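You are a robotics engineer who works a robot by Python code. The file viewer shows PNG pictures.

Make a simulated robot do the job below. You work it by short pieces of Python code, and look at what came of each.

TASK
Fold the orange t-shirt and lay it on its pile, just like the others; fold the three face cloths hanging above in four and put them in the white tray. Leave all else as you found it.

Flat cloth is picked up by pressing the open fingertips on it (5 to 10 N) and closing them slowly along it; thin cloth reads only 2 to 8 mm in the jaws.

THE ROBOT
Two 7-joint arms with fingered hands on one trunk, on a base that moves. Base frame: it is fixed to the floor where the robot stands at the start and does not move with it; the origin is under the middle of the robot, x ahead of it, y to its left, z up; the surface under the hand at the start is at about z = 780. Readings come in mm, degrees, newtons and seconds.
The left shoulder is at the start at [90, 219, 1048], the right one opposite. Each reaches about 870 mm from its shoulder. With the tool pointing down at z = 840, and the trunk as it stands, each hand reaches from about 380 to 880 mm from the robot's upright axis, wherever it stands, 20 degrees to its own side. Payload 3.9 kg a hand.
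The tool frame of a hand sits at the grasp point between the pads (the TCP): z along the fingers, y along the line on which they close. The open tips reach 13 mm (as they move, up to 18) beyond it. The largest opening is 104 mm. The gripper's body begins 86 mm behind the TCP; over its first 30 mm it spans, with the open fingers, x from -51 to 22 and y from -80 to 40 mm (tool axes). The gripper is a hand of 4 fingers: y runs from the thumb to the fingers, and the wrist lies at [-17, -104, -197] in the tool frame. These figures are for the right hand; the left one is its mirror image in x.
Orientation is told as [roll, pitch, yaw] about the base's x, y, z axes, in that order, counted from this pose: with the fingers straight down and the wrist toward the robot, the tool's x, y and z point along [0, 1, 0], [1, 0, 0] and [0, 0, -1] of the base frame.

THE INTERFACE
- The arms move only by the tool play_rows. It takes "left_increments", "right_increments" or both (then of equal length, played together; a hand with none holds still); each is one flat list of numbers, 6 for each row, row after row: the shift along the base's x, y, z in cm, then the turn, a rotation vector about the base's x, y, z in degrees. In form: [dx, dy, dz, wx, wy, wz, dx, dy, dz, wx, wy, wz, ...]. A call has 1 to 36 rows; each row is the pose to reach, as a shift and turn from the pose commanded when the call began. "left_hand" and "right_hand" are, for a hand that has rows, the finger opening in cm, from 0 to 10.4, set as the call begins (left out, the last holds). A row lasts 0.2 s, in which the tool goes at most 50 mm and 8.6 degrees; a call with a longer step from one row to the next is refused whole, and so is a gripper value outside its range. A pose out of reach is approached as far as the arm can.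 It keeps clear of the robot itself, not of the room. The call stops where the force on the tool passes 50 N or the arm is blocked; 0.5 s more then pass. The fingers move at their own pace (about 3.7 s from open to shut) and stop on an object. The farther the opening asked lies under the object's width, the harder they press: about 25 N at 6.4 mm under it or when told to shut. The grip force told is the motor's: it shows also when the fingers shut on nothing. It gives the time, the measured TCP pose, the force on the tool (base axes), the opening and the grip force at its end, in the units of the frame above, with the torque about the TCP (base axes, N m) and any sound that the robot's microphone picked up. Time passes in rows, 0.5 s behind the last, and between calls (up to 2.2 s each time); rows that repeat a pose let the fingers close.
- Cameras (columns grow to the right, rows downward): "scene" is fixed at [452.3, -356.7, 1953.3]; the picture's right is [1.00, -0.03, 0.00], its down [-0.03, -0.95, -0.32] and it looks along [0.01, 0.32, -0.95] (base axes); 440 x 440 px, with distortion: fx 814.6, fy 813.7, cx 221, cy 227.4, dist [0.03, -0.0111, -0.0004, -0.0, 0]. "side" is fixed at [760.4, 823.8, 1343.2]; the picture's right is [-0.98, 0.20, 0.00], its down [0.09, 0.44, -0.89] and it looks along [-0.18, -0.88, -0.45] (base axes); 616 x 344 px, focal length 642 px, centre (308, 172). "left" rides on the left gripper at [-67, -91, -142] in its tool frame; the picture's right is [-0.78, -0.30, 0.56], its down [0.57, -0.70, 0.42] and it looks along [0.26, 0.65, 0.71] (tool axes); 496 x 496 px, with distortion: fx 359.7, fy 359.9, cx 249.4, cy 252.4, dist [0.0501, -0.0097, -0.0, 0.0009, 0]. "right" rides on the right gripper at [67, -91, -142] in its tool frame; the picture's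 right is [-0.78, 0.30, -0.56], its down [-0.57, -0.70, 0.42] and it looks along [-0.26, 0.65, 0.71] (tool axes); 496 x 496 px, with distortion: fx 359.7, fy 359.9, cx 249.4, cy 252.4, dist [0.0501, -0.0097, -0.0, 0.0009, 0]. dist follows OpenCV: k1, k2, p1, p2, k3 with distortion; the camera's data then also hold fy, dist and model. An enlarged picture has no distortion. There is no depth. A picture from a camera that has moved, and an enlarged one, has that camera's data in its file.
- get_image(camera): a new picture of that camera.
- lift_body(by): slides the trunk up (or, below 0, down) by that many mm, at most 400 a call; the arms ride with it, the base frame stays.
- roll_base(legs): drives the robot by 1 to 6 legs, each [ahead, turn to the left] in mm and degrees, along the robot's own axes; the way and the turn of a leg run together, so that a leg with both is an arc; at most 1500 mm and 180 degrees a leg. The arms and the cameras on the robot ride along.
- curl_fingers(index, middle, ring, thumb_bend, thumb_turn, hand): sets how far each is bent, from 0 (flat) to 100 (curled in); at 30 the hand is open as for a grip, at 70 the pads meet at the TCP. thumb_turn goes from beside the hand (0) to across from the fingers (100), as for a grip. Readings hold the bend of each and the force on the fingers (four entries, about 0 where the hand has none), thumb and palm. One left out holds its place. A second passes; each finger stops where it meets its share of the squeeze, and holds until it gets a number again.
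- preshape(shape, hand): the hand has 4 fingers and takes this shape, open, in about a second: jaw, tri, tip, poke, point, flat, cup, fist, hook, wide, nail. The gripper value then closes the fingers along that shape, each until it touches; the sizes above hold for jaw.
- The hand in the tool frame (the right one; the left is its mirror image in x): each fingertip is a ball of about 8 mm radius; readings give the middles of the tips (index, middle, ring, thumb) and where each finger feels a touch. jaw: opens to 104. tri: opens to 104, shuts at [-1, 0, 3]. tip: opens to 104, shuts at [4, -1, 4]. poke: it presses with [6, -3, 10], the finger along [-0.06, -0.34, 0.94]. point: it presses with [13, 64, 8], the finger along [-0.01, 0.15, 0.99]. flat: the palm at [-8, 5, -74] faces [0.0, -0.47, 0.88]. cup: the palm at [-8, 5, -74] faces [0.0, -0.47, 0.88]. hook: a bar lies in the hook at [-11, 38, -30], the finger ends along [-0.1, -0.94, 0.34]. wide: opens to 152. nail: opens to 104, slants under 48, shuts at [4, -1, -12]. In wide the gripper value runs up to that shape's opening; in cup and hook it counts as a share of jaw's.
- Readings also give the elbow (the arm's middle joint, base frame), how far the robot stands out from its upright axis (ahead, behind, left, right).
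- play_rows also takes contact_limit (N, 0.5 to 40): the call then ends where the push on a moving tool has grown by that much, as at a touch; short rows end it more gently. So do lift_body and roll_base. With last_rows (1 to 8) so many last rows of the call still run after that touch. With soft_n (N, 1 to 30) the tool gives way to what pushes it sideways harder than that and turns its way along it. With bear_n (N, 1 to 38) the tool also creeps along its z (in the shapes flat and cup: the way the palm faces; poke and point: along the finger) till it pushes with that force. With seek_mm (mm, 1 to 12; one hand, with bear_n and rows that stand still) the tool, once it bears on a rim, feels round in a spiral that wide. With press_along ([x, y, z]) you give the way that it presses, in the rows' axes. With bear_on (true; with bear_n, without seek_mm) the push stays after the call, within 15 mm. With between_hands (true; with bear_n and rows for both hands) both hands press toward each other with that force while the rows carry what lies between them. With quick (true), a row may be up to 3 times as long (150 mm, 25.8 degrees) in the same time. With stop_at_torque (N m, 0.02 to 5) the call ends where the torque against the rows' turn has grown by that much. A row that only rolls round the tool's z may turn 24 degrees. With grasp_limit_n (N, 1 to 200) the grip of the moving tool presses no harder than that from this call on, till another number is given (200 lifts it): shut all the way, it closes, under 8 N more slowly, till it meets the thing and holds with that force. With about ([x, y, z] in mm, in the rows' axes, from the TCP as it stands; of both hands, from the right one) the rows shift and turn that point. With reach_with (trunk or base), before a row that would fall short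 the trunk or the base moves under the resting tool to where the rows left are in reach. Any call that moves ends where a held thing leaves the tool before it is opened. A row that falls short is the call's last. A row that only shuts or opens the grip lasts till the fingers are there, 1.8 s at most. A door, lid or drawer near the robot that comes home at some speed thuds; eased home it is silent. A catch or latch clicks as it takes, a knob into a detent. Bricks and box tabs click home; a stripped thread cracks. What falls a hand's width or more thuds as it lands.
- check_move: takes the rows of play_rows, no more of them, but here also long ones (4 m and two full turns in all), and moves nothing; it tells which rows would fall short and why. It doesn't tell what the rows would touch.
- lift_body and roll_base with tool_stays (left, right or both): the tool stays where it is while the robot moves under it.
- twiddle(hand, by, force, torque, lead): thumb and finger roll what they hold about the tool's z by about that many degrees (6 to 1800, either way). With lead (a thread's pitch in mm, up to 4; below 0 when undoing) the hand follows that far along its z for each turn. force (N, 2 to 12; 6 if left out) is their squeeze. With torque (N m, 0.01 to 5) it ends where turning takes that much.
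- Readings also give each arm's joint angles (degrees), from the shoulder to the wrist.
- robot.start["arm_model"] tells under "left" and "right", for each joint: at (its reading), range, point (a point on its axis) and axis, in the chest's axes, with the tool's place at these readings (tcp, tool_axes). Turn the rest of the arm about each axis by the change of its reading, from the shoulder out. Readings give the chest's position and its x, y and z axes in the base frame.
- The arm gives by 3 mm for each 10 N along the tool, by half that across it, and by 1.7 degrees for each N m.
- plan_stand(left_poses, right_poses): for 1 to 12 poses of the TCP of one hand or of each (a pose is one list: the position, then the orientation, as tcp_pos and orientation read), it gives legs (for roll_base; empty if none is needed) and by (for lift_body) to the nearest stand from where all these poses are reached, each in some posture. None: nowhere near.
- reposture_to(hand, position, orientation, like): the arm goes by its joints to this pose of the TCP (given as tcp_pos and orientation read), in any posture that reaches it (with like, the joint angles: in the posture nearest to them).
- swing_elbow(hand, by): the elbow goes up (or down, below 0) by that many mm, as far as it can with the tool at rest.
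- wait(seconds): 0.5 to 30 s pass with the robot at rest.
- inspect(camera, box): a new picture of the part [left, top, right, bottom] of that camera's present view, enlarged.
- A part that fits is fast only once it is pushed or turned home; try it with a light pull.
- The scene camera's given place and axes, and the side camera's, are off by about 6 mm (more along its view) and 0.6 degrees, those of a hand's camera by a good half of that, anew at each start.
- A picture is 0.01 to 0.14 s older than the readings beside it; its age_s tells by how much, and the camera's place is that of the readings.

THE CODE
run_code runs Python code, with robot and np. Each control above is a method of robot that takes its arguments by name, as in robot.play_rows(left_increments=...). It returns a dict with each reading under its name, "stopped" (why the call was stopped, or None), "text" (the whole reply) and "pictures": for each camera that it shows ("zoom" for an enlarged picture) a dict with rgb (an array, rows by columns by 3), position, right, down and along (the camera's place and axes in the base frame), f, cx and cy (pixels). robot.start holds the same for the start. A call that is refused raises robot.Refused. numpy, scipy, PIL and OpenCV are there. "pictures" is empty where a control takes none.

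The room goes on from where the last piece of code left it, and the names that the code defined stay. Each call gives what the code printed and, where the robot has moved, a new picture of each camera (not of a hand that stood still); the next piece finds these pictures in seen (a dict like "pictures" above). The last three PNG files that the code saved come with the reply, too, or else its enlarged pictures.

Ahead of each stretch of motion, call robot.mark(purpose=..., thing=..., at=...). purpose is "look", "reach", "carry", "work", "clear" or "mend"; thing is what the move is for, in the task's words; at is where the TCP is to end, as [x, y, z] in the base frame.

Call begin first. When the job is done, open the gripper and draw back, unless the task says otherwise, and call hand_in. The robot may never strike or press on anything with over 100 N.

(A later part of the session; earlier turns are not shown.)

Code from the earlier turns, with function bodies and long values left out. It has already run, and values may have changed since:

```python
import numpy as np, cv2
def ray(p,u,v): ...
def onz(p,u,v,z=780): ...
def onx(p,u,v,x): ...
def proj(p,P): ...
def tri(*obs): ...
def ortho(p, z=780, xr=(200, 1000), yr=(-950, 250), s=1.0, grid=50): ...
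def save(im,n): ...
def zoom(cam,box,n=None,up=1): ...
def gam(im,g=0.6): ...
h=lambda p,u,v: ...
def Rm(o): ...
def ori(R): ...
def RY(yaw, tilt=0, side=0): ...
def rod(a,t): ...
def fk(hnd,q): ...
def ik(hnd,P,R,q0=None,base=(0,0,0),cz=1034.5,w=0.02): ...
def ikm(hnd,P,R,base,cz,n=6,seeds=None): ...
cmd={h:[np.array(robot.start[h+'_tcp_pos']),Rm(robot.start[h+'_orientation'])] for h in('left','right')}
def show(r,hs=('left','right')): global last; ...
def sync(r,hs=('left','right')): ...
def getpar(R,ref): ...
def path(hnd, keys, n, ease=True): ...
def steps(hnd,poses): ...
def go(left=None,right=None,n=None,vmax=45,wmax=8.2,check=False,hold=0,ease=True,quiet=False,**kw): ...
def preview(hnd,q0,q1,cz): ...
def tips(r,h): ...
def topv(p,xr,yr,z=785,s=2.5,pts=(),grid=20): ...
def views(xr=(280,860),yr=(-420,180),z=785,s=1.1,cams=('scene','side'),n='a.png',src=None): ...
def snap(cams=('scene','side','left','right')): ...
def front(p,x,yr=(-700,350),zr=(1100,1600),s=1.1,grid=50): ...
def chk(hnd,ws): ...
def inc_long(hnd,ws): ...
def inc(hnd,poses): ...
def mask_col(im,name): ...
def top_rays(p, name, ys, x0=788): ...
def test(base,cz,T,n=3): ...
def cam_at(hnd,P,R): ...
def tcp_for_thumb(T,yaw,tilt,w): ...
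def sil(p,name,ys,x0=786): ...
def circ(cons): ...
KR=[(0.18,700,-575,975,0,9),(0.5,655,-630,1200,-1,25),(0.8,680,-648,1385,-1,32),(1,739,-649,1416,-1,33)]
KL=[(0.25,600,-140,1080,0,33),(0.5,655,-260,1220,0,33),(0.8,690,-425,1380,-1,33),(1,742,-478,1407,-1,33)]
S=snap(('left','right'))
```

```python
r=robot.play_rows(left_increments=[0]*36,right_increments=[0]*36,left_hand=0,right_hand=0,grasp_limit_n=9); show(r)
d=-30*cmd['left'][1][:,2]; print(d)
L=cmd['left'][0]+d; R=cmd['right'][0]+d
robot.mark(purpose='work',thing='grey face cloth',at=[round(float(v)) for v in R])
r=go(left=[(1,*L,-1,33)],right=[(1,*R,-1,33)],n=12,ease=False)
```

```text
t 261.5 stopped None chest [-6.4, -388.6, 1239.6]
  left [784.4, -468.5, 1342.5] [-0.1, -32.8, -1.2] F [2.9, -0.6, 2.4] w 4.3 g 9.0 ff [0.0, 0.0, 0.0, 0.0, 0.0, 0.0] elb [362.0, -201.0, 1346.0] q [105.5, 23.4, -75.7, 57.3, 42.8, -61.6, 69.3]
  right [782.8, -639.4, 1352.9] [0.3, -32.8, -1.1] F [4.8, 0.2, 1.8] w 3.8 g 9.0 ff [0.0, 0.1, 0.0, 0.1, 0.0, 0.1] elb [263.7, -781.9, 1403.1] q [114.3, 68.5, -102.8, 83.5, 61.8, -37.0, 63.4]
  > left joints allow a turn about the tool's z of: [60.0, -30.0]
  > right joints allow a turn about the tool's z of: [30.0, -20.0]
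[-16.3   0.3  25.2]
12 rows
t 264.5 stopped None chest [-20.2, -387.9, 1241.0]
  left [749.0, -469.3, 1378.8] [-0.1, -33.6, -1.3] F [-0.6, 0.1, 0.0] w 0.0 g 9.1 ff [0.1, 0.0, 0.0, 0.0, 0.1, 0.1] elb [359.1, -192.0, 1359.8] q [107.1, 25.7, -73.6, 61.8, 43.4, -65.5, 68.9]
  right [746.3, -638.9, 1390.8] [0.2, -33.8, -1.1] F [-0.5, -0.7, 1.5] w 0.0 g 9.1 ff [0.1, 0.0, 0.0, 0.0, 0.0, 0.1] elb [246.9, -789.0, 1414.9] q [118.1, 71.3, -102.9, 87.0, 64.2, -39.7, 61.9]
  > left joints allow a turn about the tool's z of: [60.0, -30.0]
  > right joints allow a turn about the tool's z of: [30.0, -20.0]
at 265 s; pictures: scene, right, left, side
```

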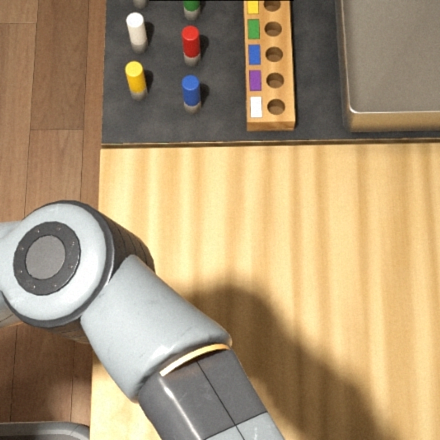

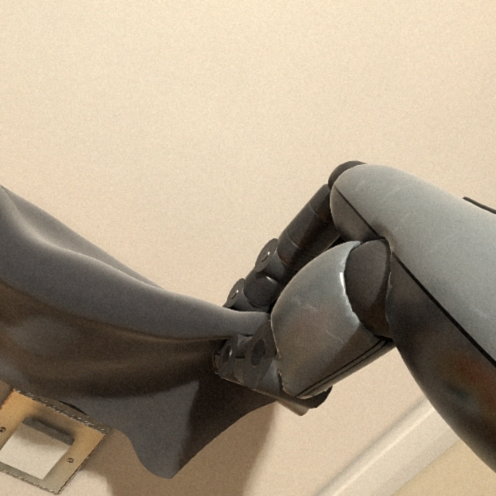

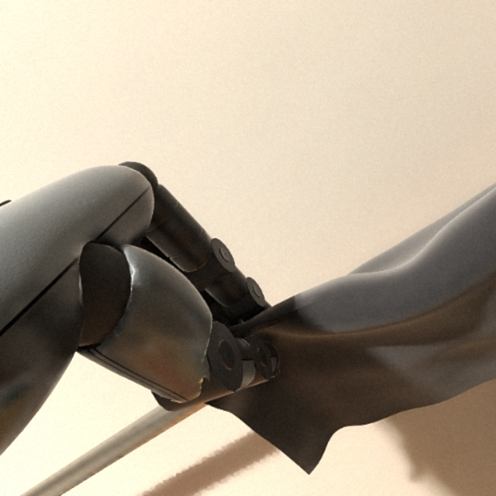

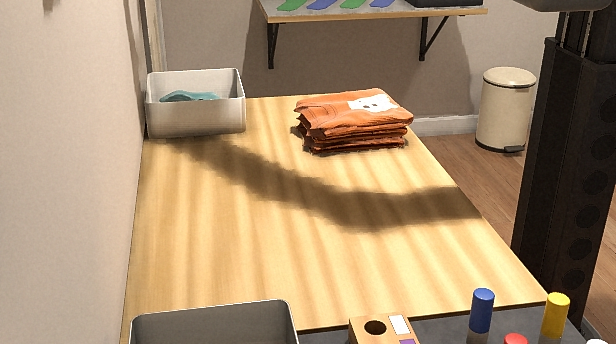

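```python
print(r['text'])
g=robot.get_image(camera='right'); print(g['text'])
S=snap()
for hn,off in (('left',[-67,-91,-142]),('right',[67,-91,-142])):
    print(hn,S[hn]['position'], S[hn]['position']-cmd[hn][1]@np.array(off), cmd[hn][0])
a=zoom('left',[150,200,496,496]); b=zoom('right',[0,170,346,496])
save(gam(np.hstack([cv2.resize(a['rgb'],(900,900)),cv2.resize(b['rgb'],(900,900))]),0.7) if True else 0,'a.png')
```

```text
t: 264.5
left_tcp_pos: [749.0, -469.3, 1378.8]
left_orientation: [-0.1, -33.6, -1.3]
left_ft_force: [-0.6, 0.1, 0.0]
left_moment: [-0.04, -0.08, -0.04]
left_width: 0.0
left_gripper_force: 9.1
left_shape: jaw
left_bend: [70.0, 71.0, 71.0, 66.0, 100.0]
left_finger forces: [0.1, 0.0, 0.0, 0.0, 0.1, 0.1]
left_fingertips: [[-6.9, 2.1, 3.8], [10.7, 2.7, 4.4], [30.1, 6.0, 0.6], [1.1, -17.2, 2.6]]
left_joint angles: [107.1, 25.7, -73.6, 61.8, 43.4, -65.5, 68.9]
left_elbow: [359.1, -192.0, 1359.8]
right_tcp_pos: [746.3, -638.9, 1390.8]
right_orientation: [0.2, -33.8, -1.1]
right_ft_force: [-0.5, -0.7, 1.5]
right_moment: [0.04, 0.1, 0.11]
right_width: 0.0
right_gripper_force: 9.1
right_shape: jaw
right_bend: [71.0, 71.0, 72.0, 63.0, 100.0]
right_finger forces: [0.1, 0.0, 0.0, 0.0, 0.0, 0.1]
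right_fingertips: [[7.1, -1.6, 2.4], [-11.6, 1.9, 2.9], [-30.3, 1.1, 0.1], [-1.3, -18.2, 3.2]]
right_joint angles: [118.1, 71.3, -102.9, 87.0, 64.2, -39.7, 61.9]
right_elbow: [246.9, -789.0, 1414.9]
left joints allow a turn about the tool's z of: [60.0, -30.0]
right joints allow a turn about the tool's z of: [30.0, -20.0]
trunk travel left (down, up): [-693.0, 247.0]
robot x, y, heading: [-8.8, -388.4, -0.6]
stands out: [780.0, 240.0, 290.0, 480.0]
chest position: [-20.2, -387.9, 1241.0]
chest axes: [[0.9998, -0.0143, 0.0101], [0.0143, 0.9999, -0.0003], [-0.0101, 0.0005, 0.9999]]
taken
left [ 611.7 -533.1 1439. ] [ 766.5 -468.8 1369.5] [ 766.7 -467.7 1369.2]
right [ 611.7 -568.4 1449.4] [ 764.2 -638.1 1379.9] [ 763.7 -638.7 1378.2]
at 267 s; pictures: a.png
```

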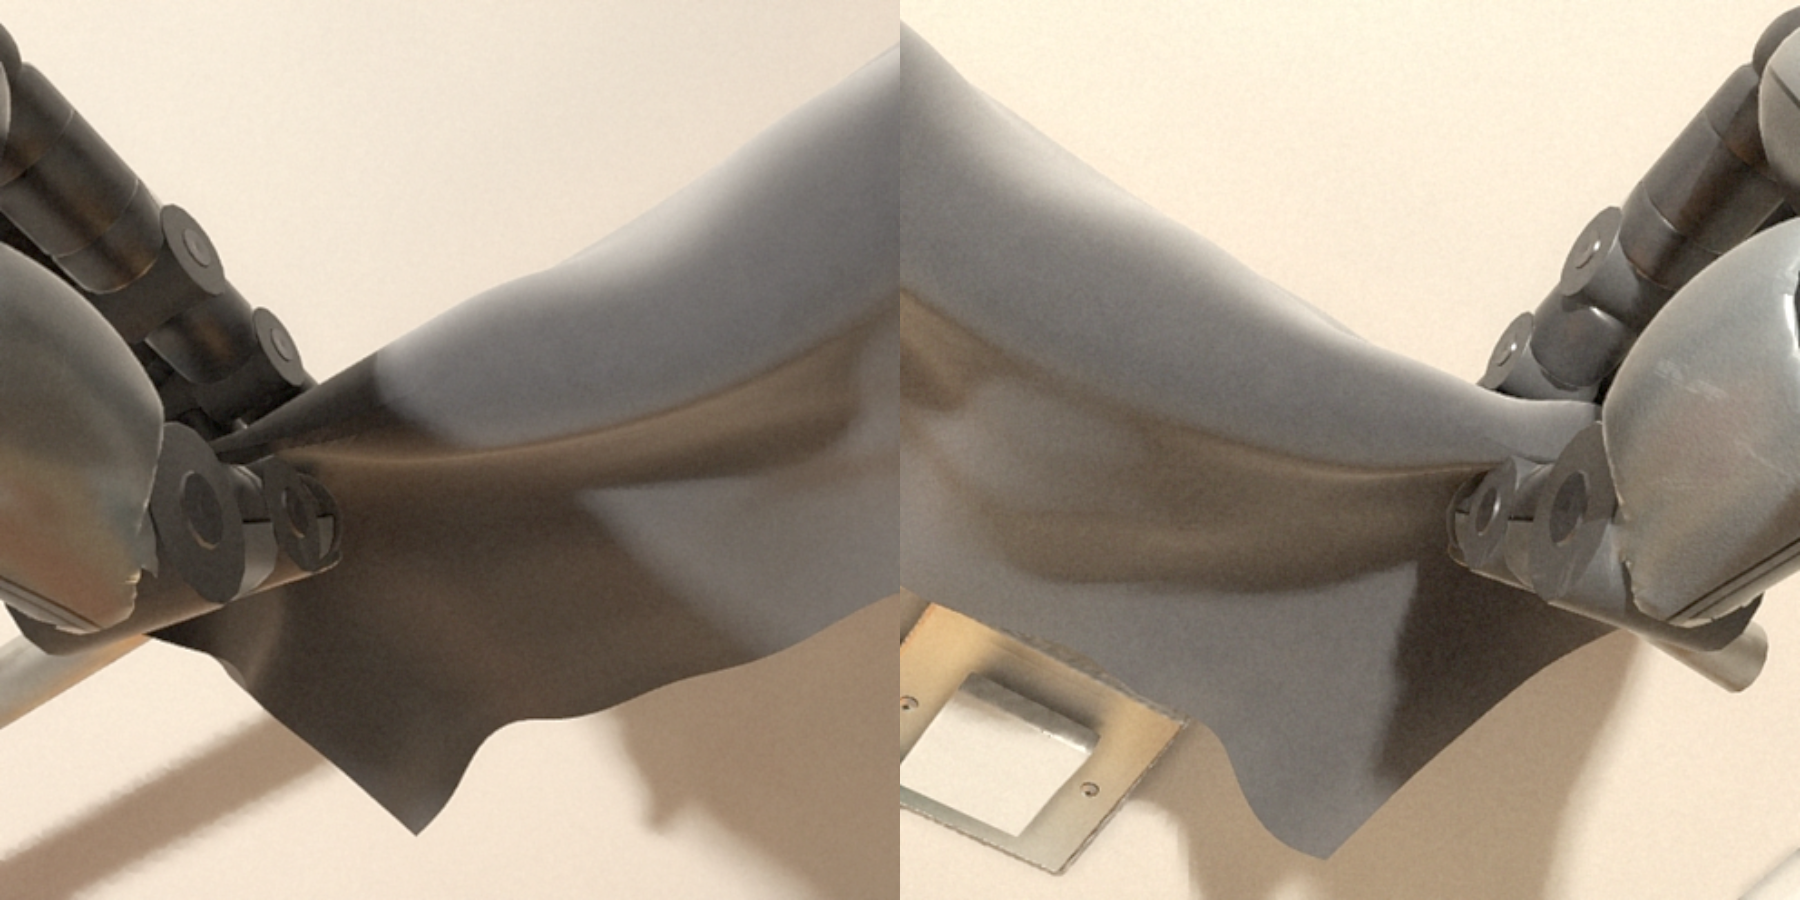

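```python
KL=[(0.15,724,-468,1414,-1,33),(0.33,650,-445,1395,-1,32),(0.66,635,-275,1170,0,29),(1,635,-114,935,0,27)]
KR=[(0.15,721,-639,1423,-1,33),(0.33,647,-616,1404,-1,32),(0.66,634,-446,1178,0,29),(1,635,-285,941,0,27)]
robot.mark(purpose='carry',thing='grey face cloth',at=[635,-285,941])
r=go(left=KL,right=KR,n=26,grasp_limit_n=15)
if r: z=zoom('side',[170,70,350,230],'b.png',2)
```

```text
30 rows
t 273.6 stopped None chest [-7.8, -388.9, 1239.7]
  left [634.0, -115.1, 933.3] [0.1, -26.9, 0.0] F [0.2, 0.4, -0.5] w 0.0 g 15.2 ff [0.0, 0.0, 0.1, 0.0, 0.0, 0.0] elb [203.9, 91.9, 1210.2] q [45.5, 78.5, -80.3, 105.8, -16.5, -37.6, 113.1]
  right [635.1, -285.3, 940.9] [0.2, -27.3, -0.1] F [0.1, -0.6, 0.5] w 0.0 g 15.3 ff [0.0, 0.0, 0.0, 0.0, 0.0, 0.0] elb [370.2, -595.0, 1239.9] q [89.6, 18.6, -112.9, 86.5, 19.3, -68.8, 125.5]
  > left joints allow a turn about the tool's z of: [300.0, -40.0]
  > right joints allow a turn about the tool's z of: [40.0, -150.0]
at 274 s; pictures: scene, right, left, side, b.png
```

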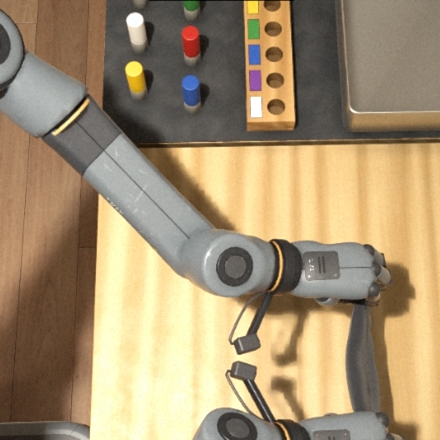

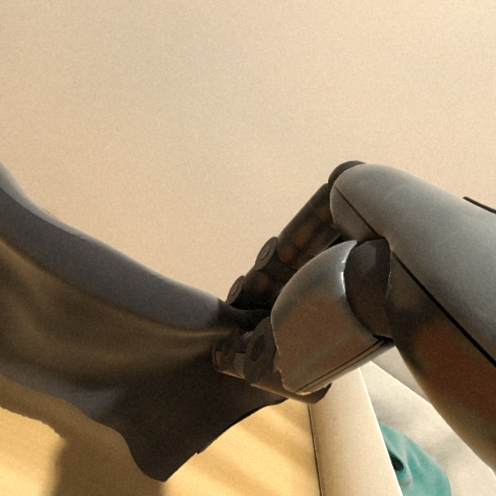

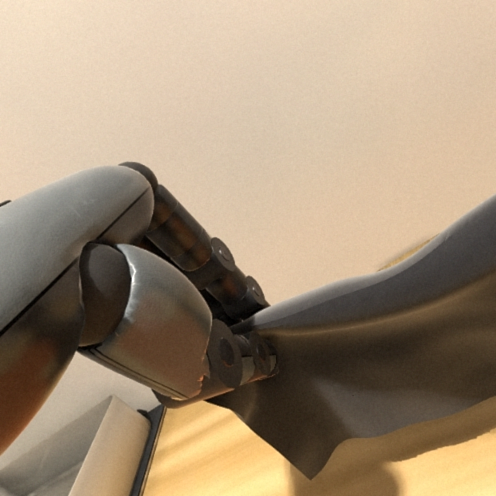

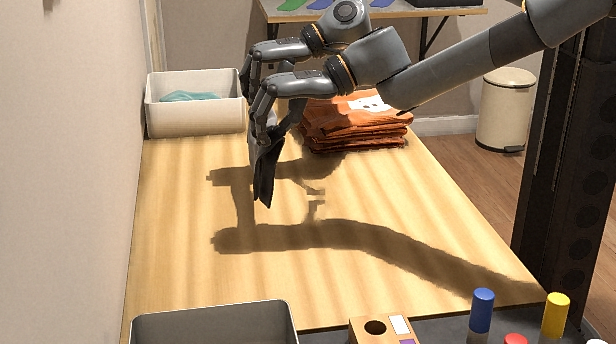

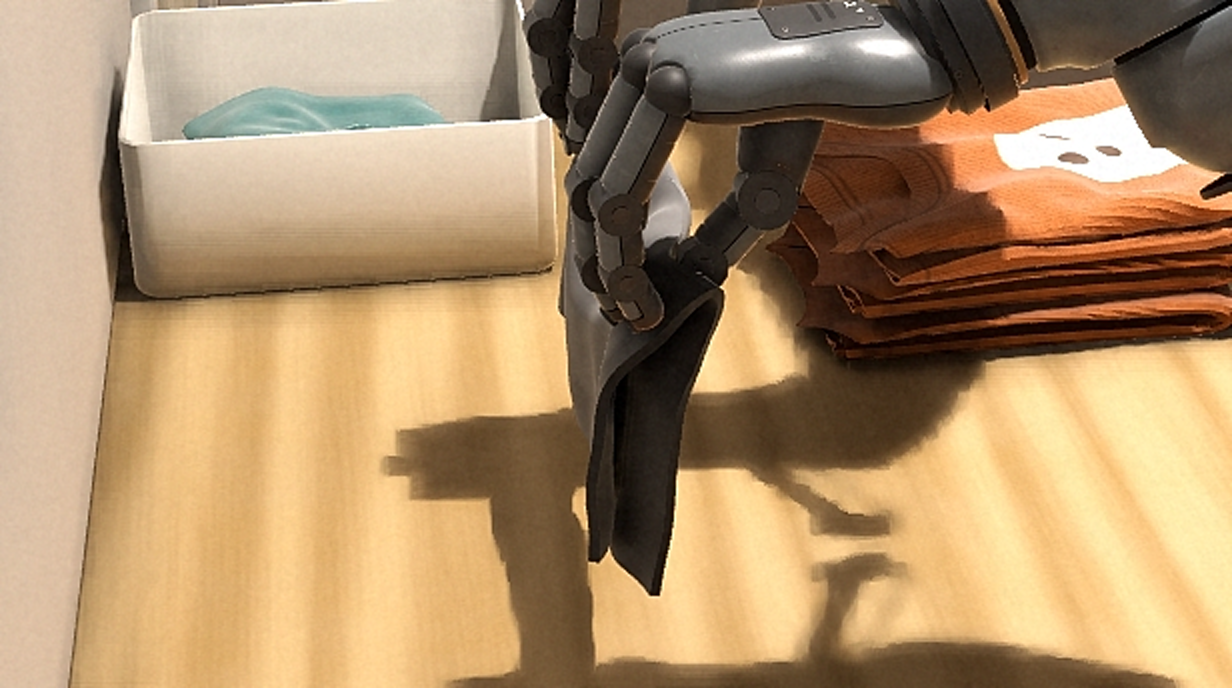

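```python
robot.mark(purpose='work',thing='grey face cloth',at=[490,-285,810])
r=go(left=[(0.27,622,-114,884,0,29),(0.62,555,-114,852,0,32),(1,490,-114,803,0,34)],
     right=[(0.27,622,-285,891,0,29),(0.62,555,-285,859,0,32),(1,490,-285,810,0,34)],n=12)
if r: z=zoom('side',[250,110,420,240],'b.png',2)
```

```text
12 rows
t 276.3 stopped None chest [-8.0, -388.1, 1240.8]
  left [488.8, -114.9, 801.7] [-0.2, -34.0, 0.1] F [0.4, 0.7, -0.3] w 0.0 g 15.0 ff [0.1, 0.0, 0.1, 0.0, 0.1, 0.0] elb [143.0, 98.0, 1145.0] q [20.1, 73.7, -80.8, 102.5, -58.8, -52.7, 140.2]
  right [489.7, -285.5, 810.0] [0.0, -33.8, -0.1] F [0.3, -0.4, 0.6] w 0.0 g 14.7 ff [0.0, 0.1, 0.0, 0.0, 0.0, 0.0] elb [329.2, -589.0, 1108.0] q [65.4, 9.3, -118.5, 85.6, -4.8, -90.1, 133.9]
  > left joints allow a turn about the tool's z of: [110.0, -40.0]
  > right joints allow a turn about the tool's z of: [50.0, -210.0]
at 276 s; pictures: scene, right, left, side, b.png
```

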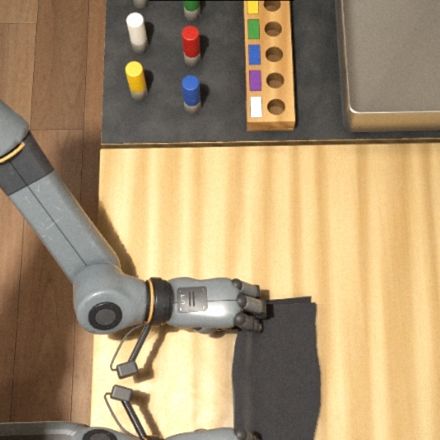

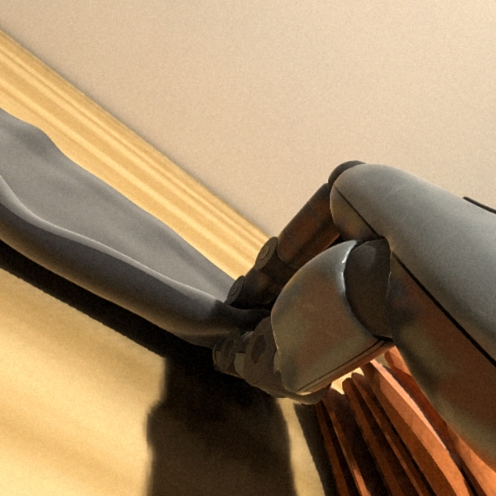

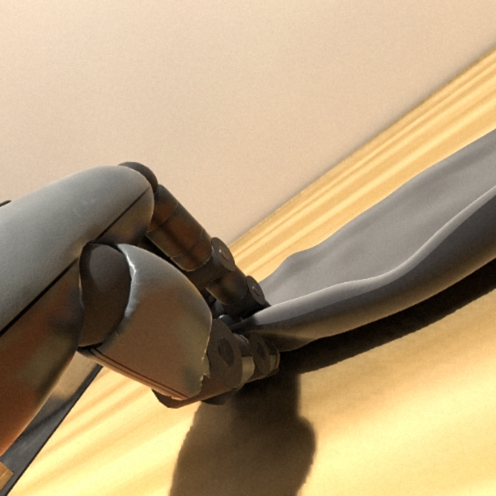

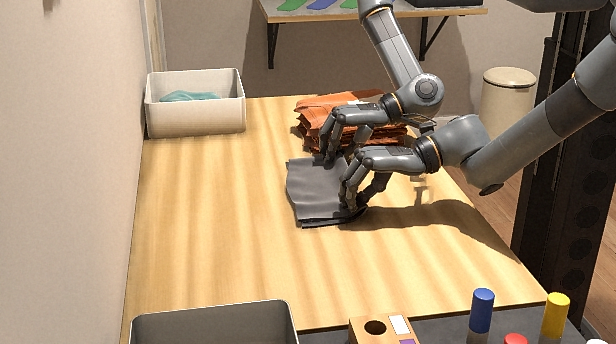

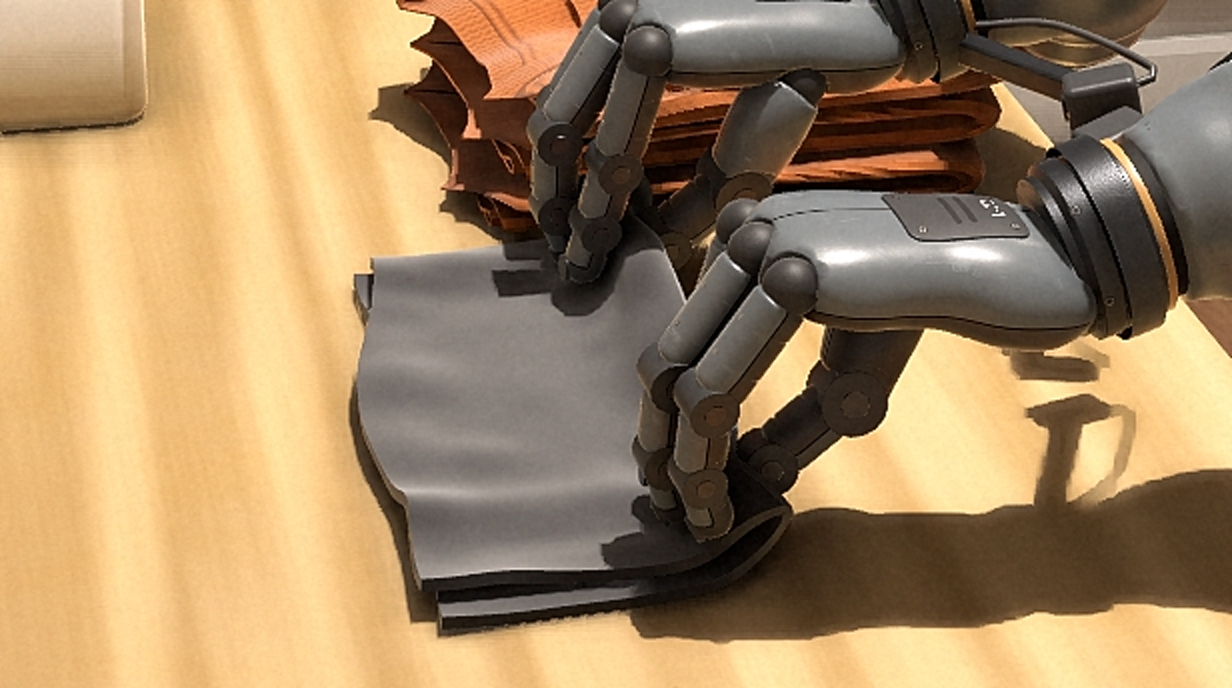

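```python
robot.mark(purpose='clear',thing='grey face cloth',at=[460,-284,838])
r=go(left=[(0.55,480,-113,807,0,34),(1,460,-111,831,0,30)],right=[(0.55,480,-285,814,0,34),(1,460,-284,838,0,30)],n=9,left_hand=3.4,right_hand=3.4)
S=snap()
z=zoom('side',[270,140,390,240],'b.png',2)
a=ortho(S['scene'],790,(420,640),(-360,-50),2.6,20); b=ortho(S['right'],797,(420,640),(-360,-50),2.6,20)
save(gam(np.hstack([a,b]),0.8),'a.png')
```

```text
9 rows
t 279.4 stopped None chest [-7.9, -388.3, 1240.5]
  left [459.4, -111.2, 829.6] [0.0, -29.8, 0.1] F [0.0, 0.2, -0.3] w 35.5 g 0.2 ff [0.0, 0.0, 0.1, 0.1, 0.1, 0.1] elb [127.0, 111.8, 1182.0] q [18.5, 82.1, -80.3, 113.7, -53.4, -52.0, 135.6]
  right [459.7, -284.1, 837.8] [0.2, -29.9, -0.1] F [0.1, -0.4, 0.5] w 35.3 g 0.1 ff [0.0, 0.1, 0.1, 0.0, 0.1, 0.0] elb [337.1, -600.9, 1119.9] q [67.1, 12.5, -115.2, 96.3, -2.0, -94.2, 130.8]
  > left joints allow a turn about the tool's z of: [60.0, -40.0]
  > right joints allow a turn about the tool's z of: [50.0, -210.0]
at 279 s; pictures: scene, right, left, side, b.png, a.png
```

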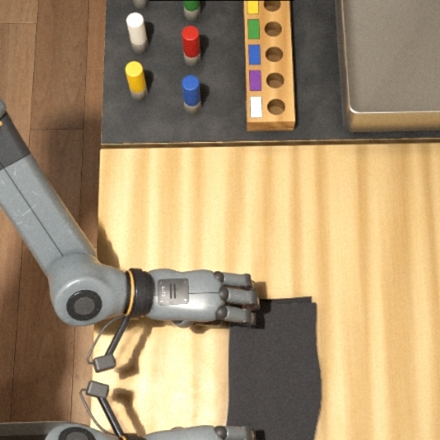

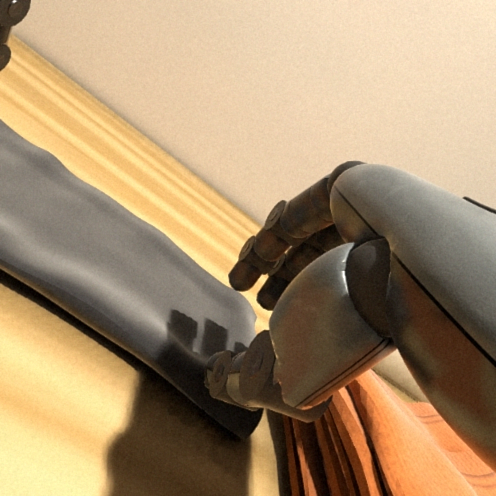

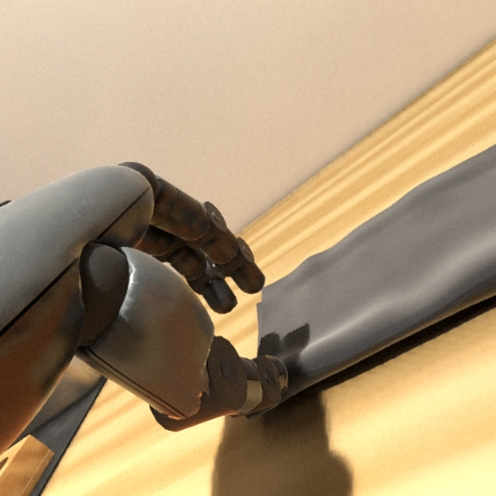

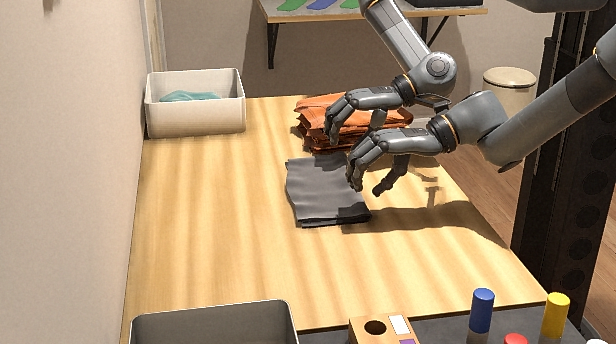

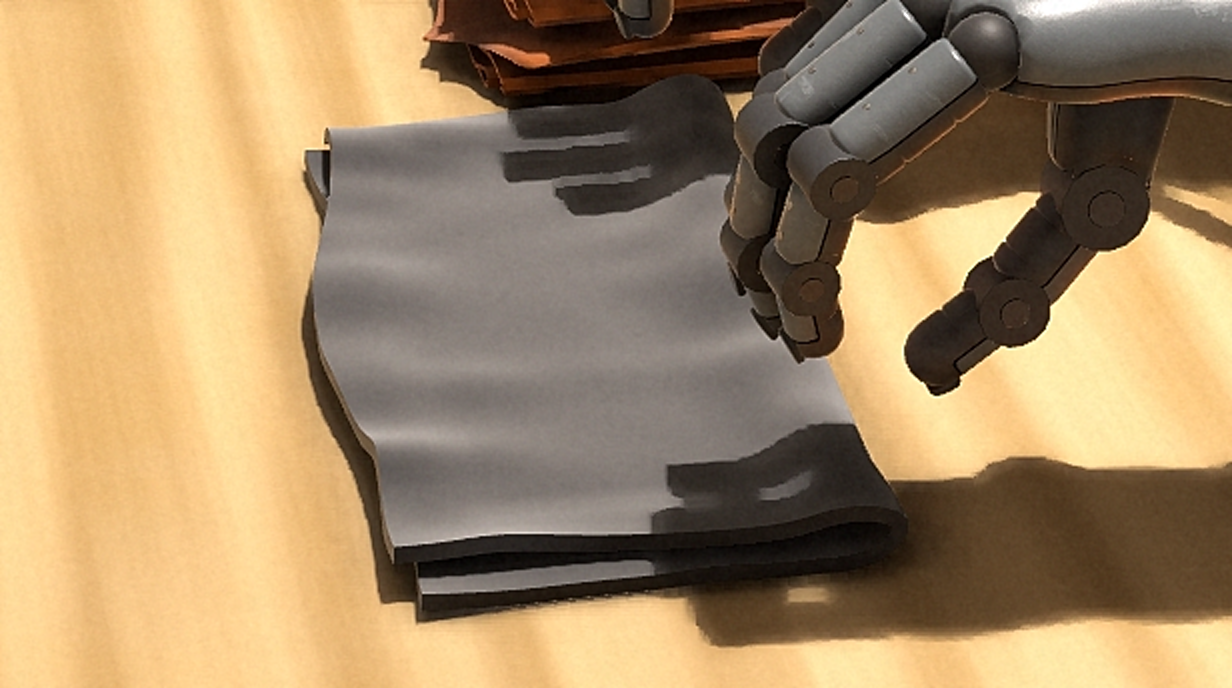

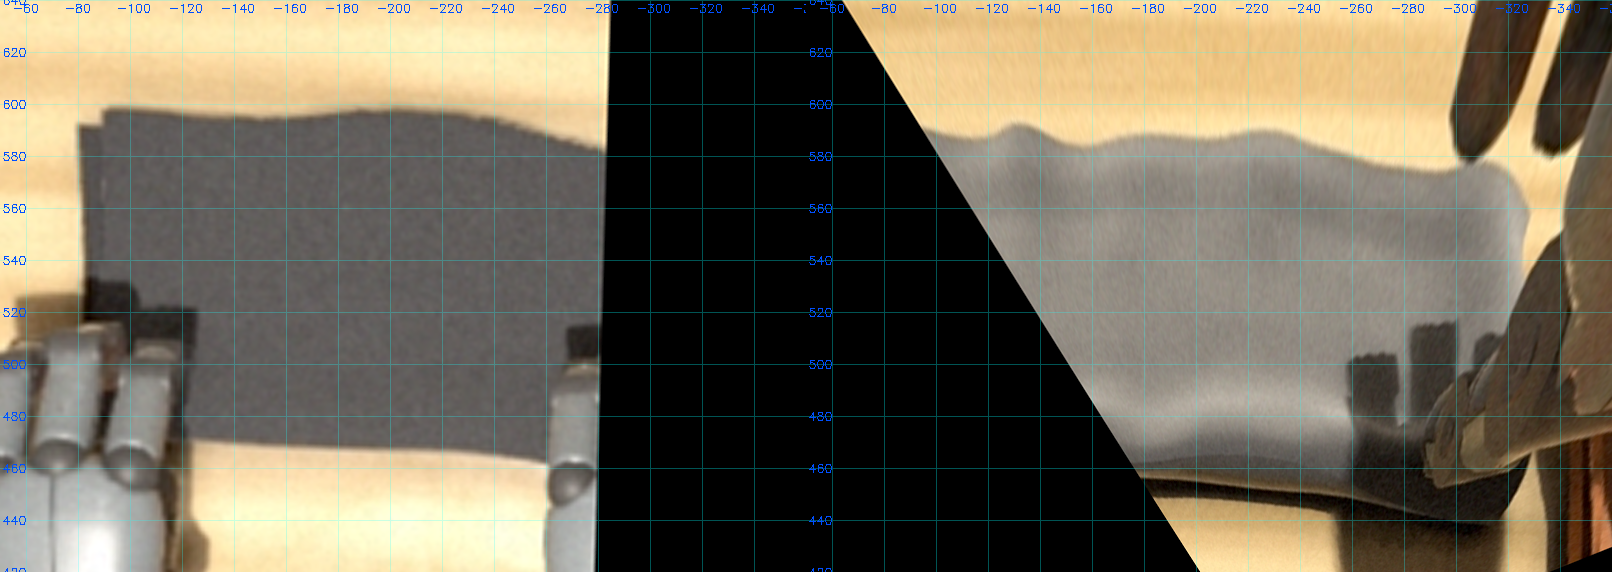

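```python
robot.mark(purpose='reach',thing='grey face cloth',at=[519,-212,808])
r=go(left=[(0.45,450,-70,890,0,30),(1,430,-10,950,0,30)],
     right=[(0.45,487,-254,868,38,17),(0.8,514,-218,850,80,3),(1,519,-212,828,90,0)],n=14,right_hand=5.4,left_hand=6)
if r:
    T=tips(r,'right'); print(T)
    save(gam(topv(snap(('right',))['right'],(430,630),(-350,-60),z=798,s=3,pts=T),0.8),'a.png')
```

```text
23 rows
t 284.5 stopped None chest [-7.7, -388.1, 1240.0]
  left [429.6, -10.8, 948.4] [0.0, -29.7, 0.3] F [0.1, 0.4, -0.5] w 57.6 g 0.0 ff [0.0, 0.0, 0.1, 0.0, 0.0, 0.0] elb [73.9, 102.1, 1350.9] q [16.6, 117.7, -75.4, 126.4, -64.1, -41.3, 162.3]
  right [519.6, -212.1, 827.8] [0.1, -0.1, 90.0] F [0.6, -0.1, 0.4] w 52.3 g 0.1 ff [0.0, 0.1, 0.0, 0.0, 0.0, 0.0] elb [360.9, -550.0, 1214.0] q [88.6, 7.7, -126.7, 55.5, 1.2, 26.5, 92.8]
  > left joints allow a turn about the tool's z of: [20.0, -120.0]
  > right joints allow a turn about the tool's z of: [50.0, -20.0]
[[ 510.  -178.4  823.6]
 [ 530.5 -177.3  823.7]
 [ 552.7 -178.   827.5]
 [ 519.3 -247.9  824.9]]
at 284 s; pictures: scene, right, left, side, a.png
```

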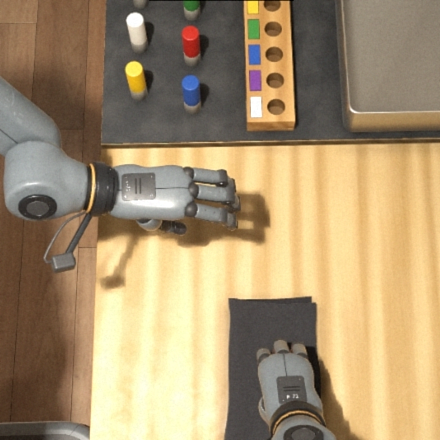

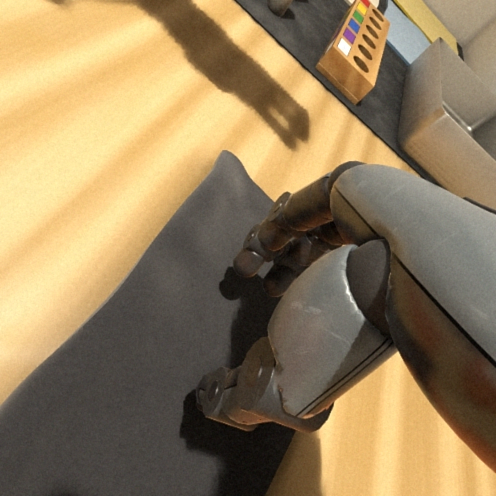

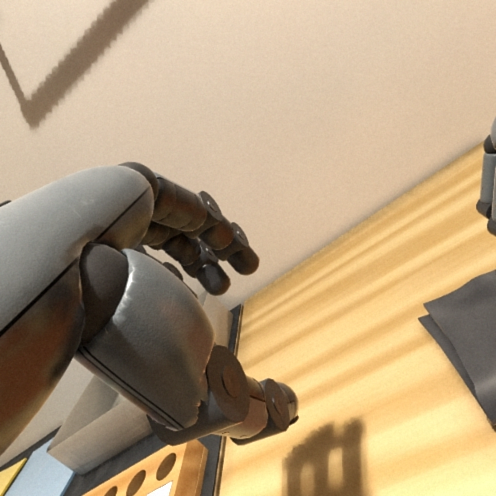

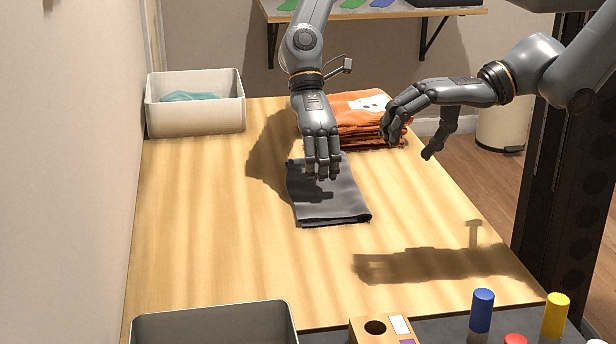

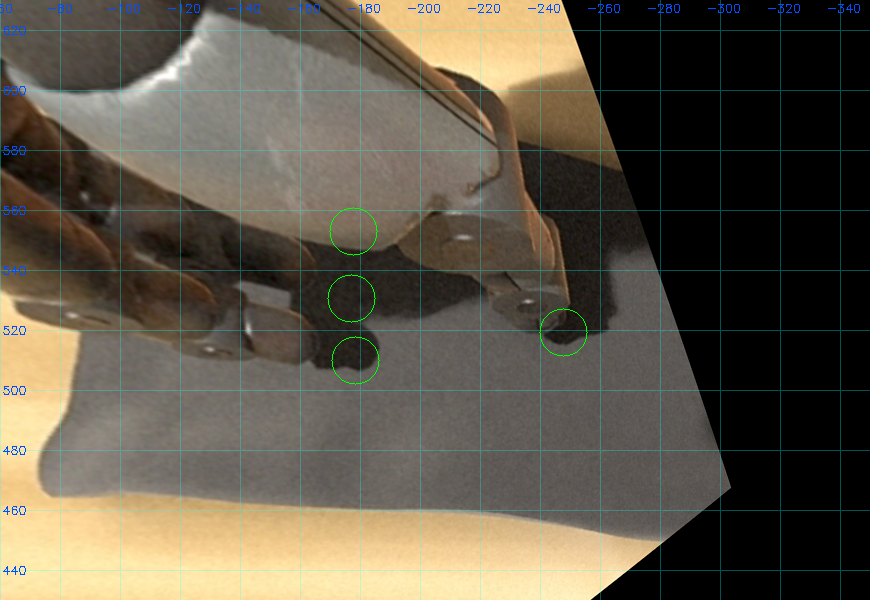

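```python
r=go(right=[(1,519,-212,808,90,0)],n=2,hold=5,bear_n=8)
robot.mark(purpose='work',thing='grey face cloth',at=[519,-212,801])
r=robot.play_rows(right_increments=[0]*6*11,right_hand=0,bear_n=8,grasp_limit_n=15); sync(r,['right']); show(r,['right'])
z=zoom('side',[260,130,390,240],'b.png',2)
```

```text
2 rows
t 286.4 stopped None chest [-9.2, -388.9, 1239.9]
  right [519.4, -211.7, 799.8] [0.0, -0.4, 90.0] F [-0.1, -1.2, 9.6] w 54.0 g 0.1 ff [0.1, 0.0, 0.0, 0.0, 0.0, 0.1] elb [353.9, -543.0, 1186.2] q [83.8, 4.7, -127.3, 49.3, 1.9, 27.5, 90.3]
  > right joints allow a turn about the tool's z of: [60.0, -20.0]
t 291.3 stopped None chest [-8.8, -388.6, 1239.9]
  right [518.6, -210.6, 800.9] [0.1, -0.2, 90.0] F [0.4, -0.2, 7.7] w 0.0 g 15.0 ff [0.1, 0.0, 0.1, 0.1, 0.0, 0.0] elb [353.9, -541.9, 1187.9] q [84.2, 4.6, -127.4, 49.7, 1.8, 27.3, 90.8]
  > right joints allow a turn about the tool's z of: [60.0, -20.0]
at 291 s; pictures: scene, right, side, b.png
```

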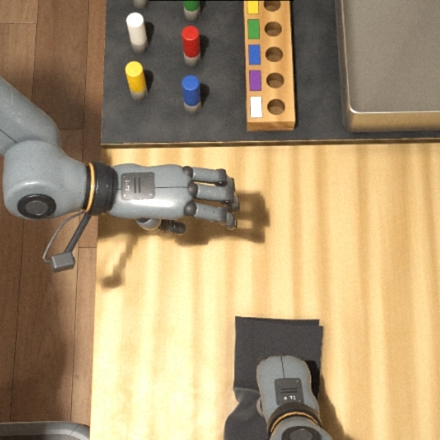

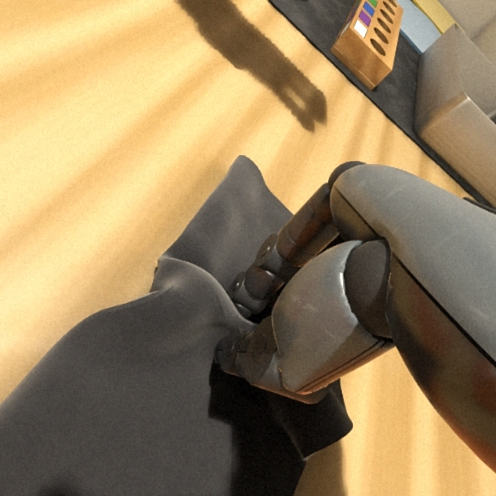

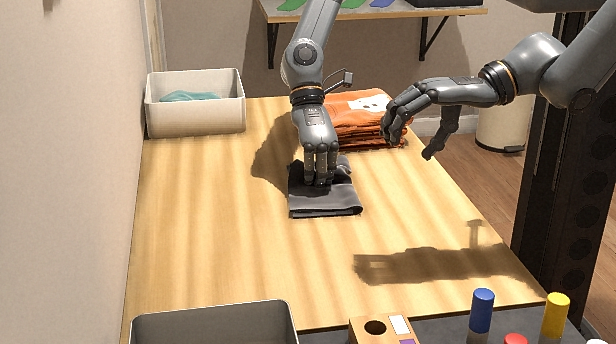

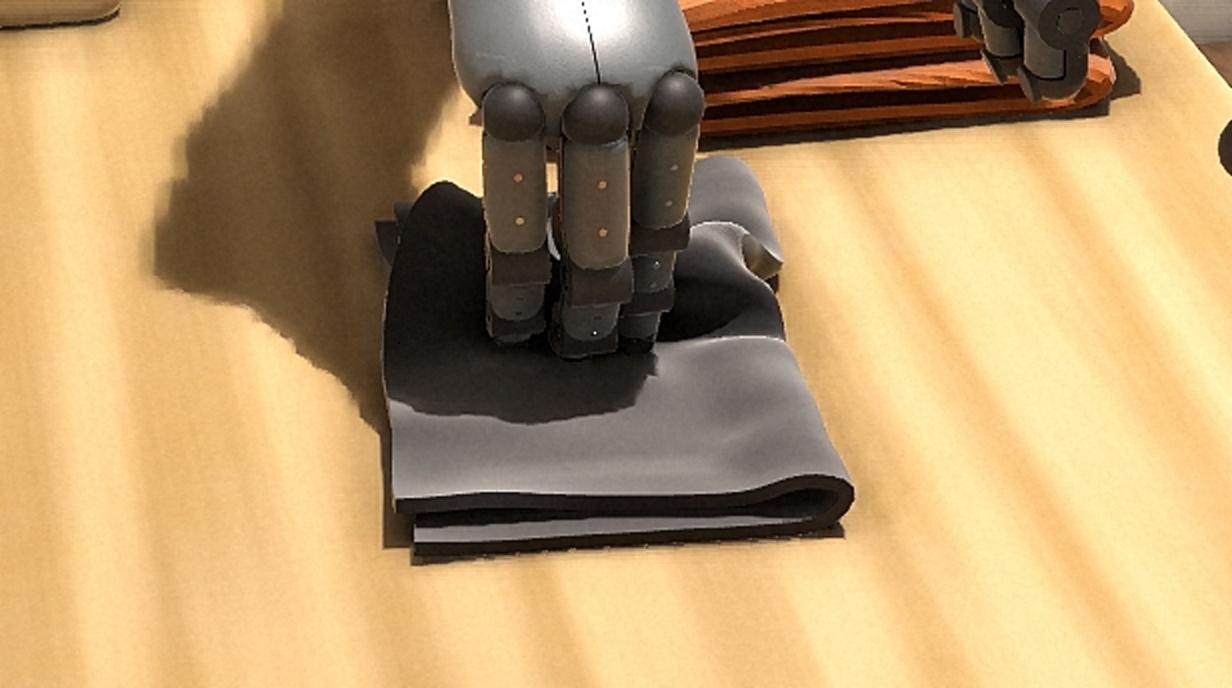

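```python
robot.mark(purpose='carry',thing='grey face cloth',at=[774,-592,866])
r=go(right=[(0.12,519,-211,835,90,0),(0.36,522,-220,950,87,0),(0.53,538,-298,1005,66,1),(0.78,552,-475,1015,26,3),(1,568,-594,975,-1,4)],n=28)
z=zoom('side',[130,10,310,140],'b.png',2)
zr=zoom('right',[20,200,380,496],'a.png',2)
```

```text
28 rows
t 297.3 stopped None chest [-7.9, -388.6, 1239.9]
  right [568.5, -596.4, 971.1] [-0.3, -3.7, -0.9] F [-0.1, -0.6, 0.5] w 0.0 g 15.1 ff [0.1, 0.0, 0.1, 0.0, 0.0, 0.0] elb [250.9, -819.9, 1357.0] q [104.8, 74.3, -131.3, 122.7, 30.3, -40.3, 105.1]
  > right joints allow a turn about the tool's z of: [110.0, -40.0]
at 298 s; pictures: scene, right, side, b.png, a.png
```

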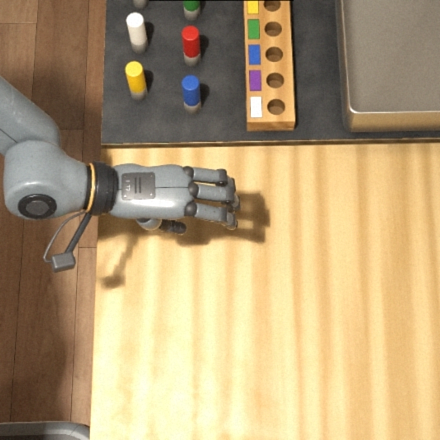

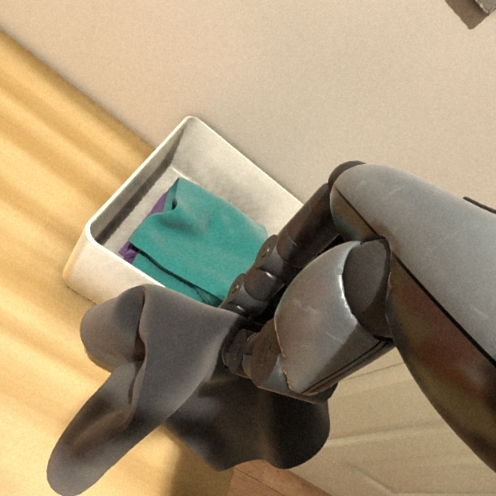

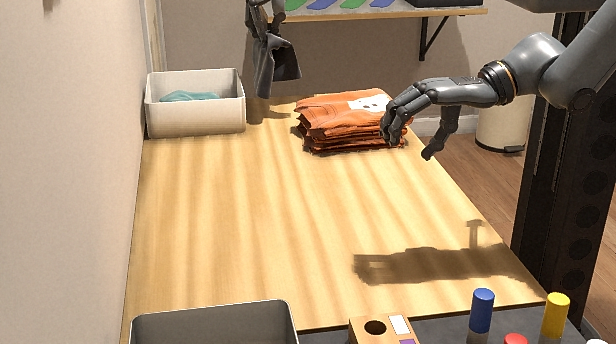

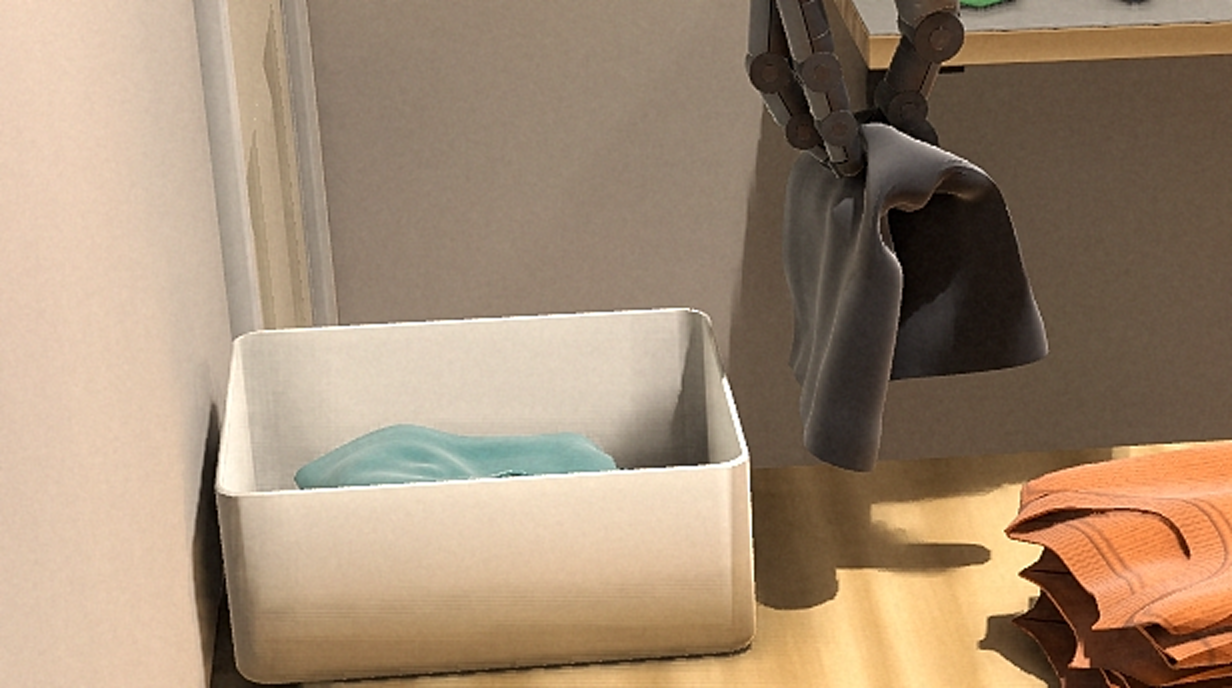

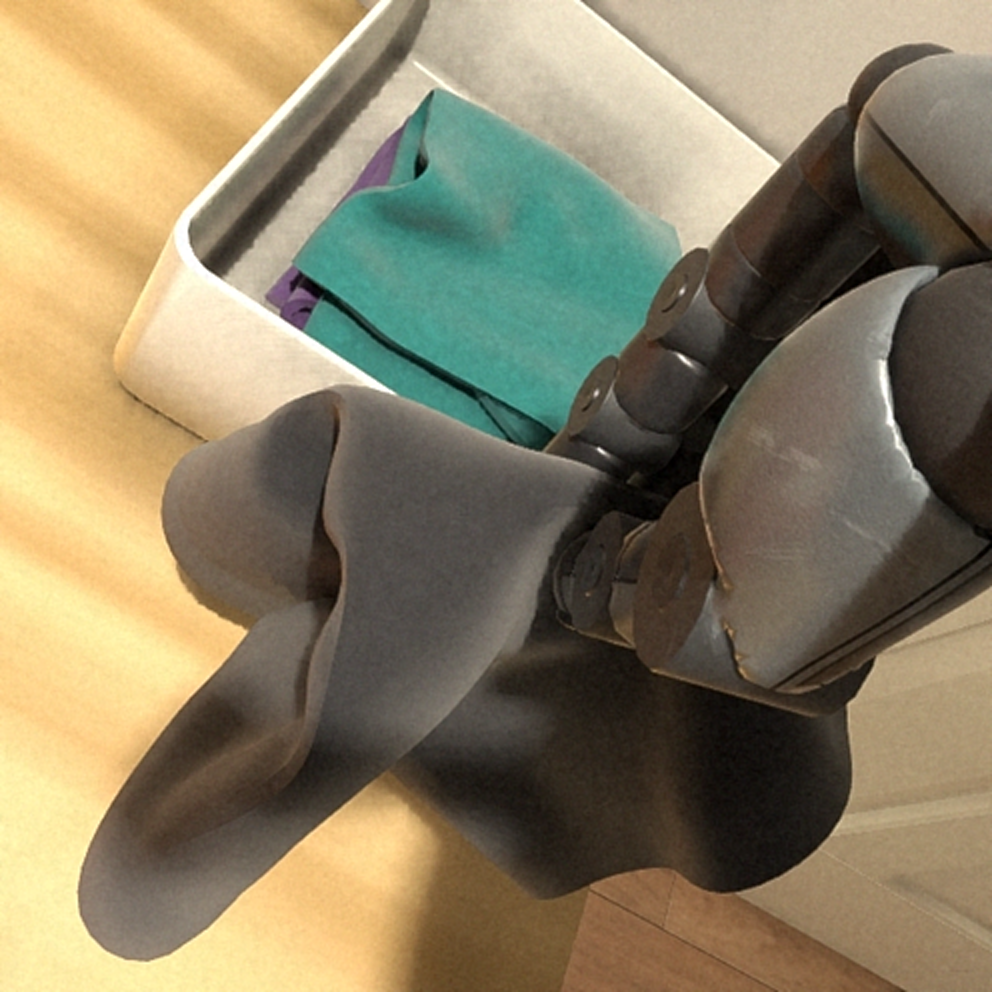

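```python
r=go(right=[(0.3,640,-592,943,-1,4),(0.57,700,-590,903,-1,3),(0.8,745,-589,879,-1,2),(1,777,-589,871,-1,1)],n=16)
z=zoom('side',[130,10,310,140],'b.png',2)
zr=zoom('right',[0,150,380,496],'a.png',2)
```

```text
16 rows
t 302.0 stopped None chest [-7.8, -388.3, 1239.4]
  right [777.3, -590.2, 867.1] [0.1, -0.7, -1.1] F [-0.8, -0.6, 0.6] w 0.0 g 14.7 ff [0.1, 0.0, 0.1, 0.0, 0.0, 0.1] elb [361.9, -669.1, 1222.1] q [82.7, 31.2, -119.0, 50.9, 81.0, -23.7, 59.9]
  > right joints allow a turn about the tool's z of: [40.0, 0.0]
at 302 s; pictures: scene, right, side, b.png, a.png
```

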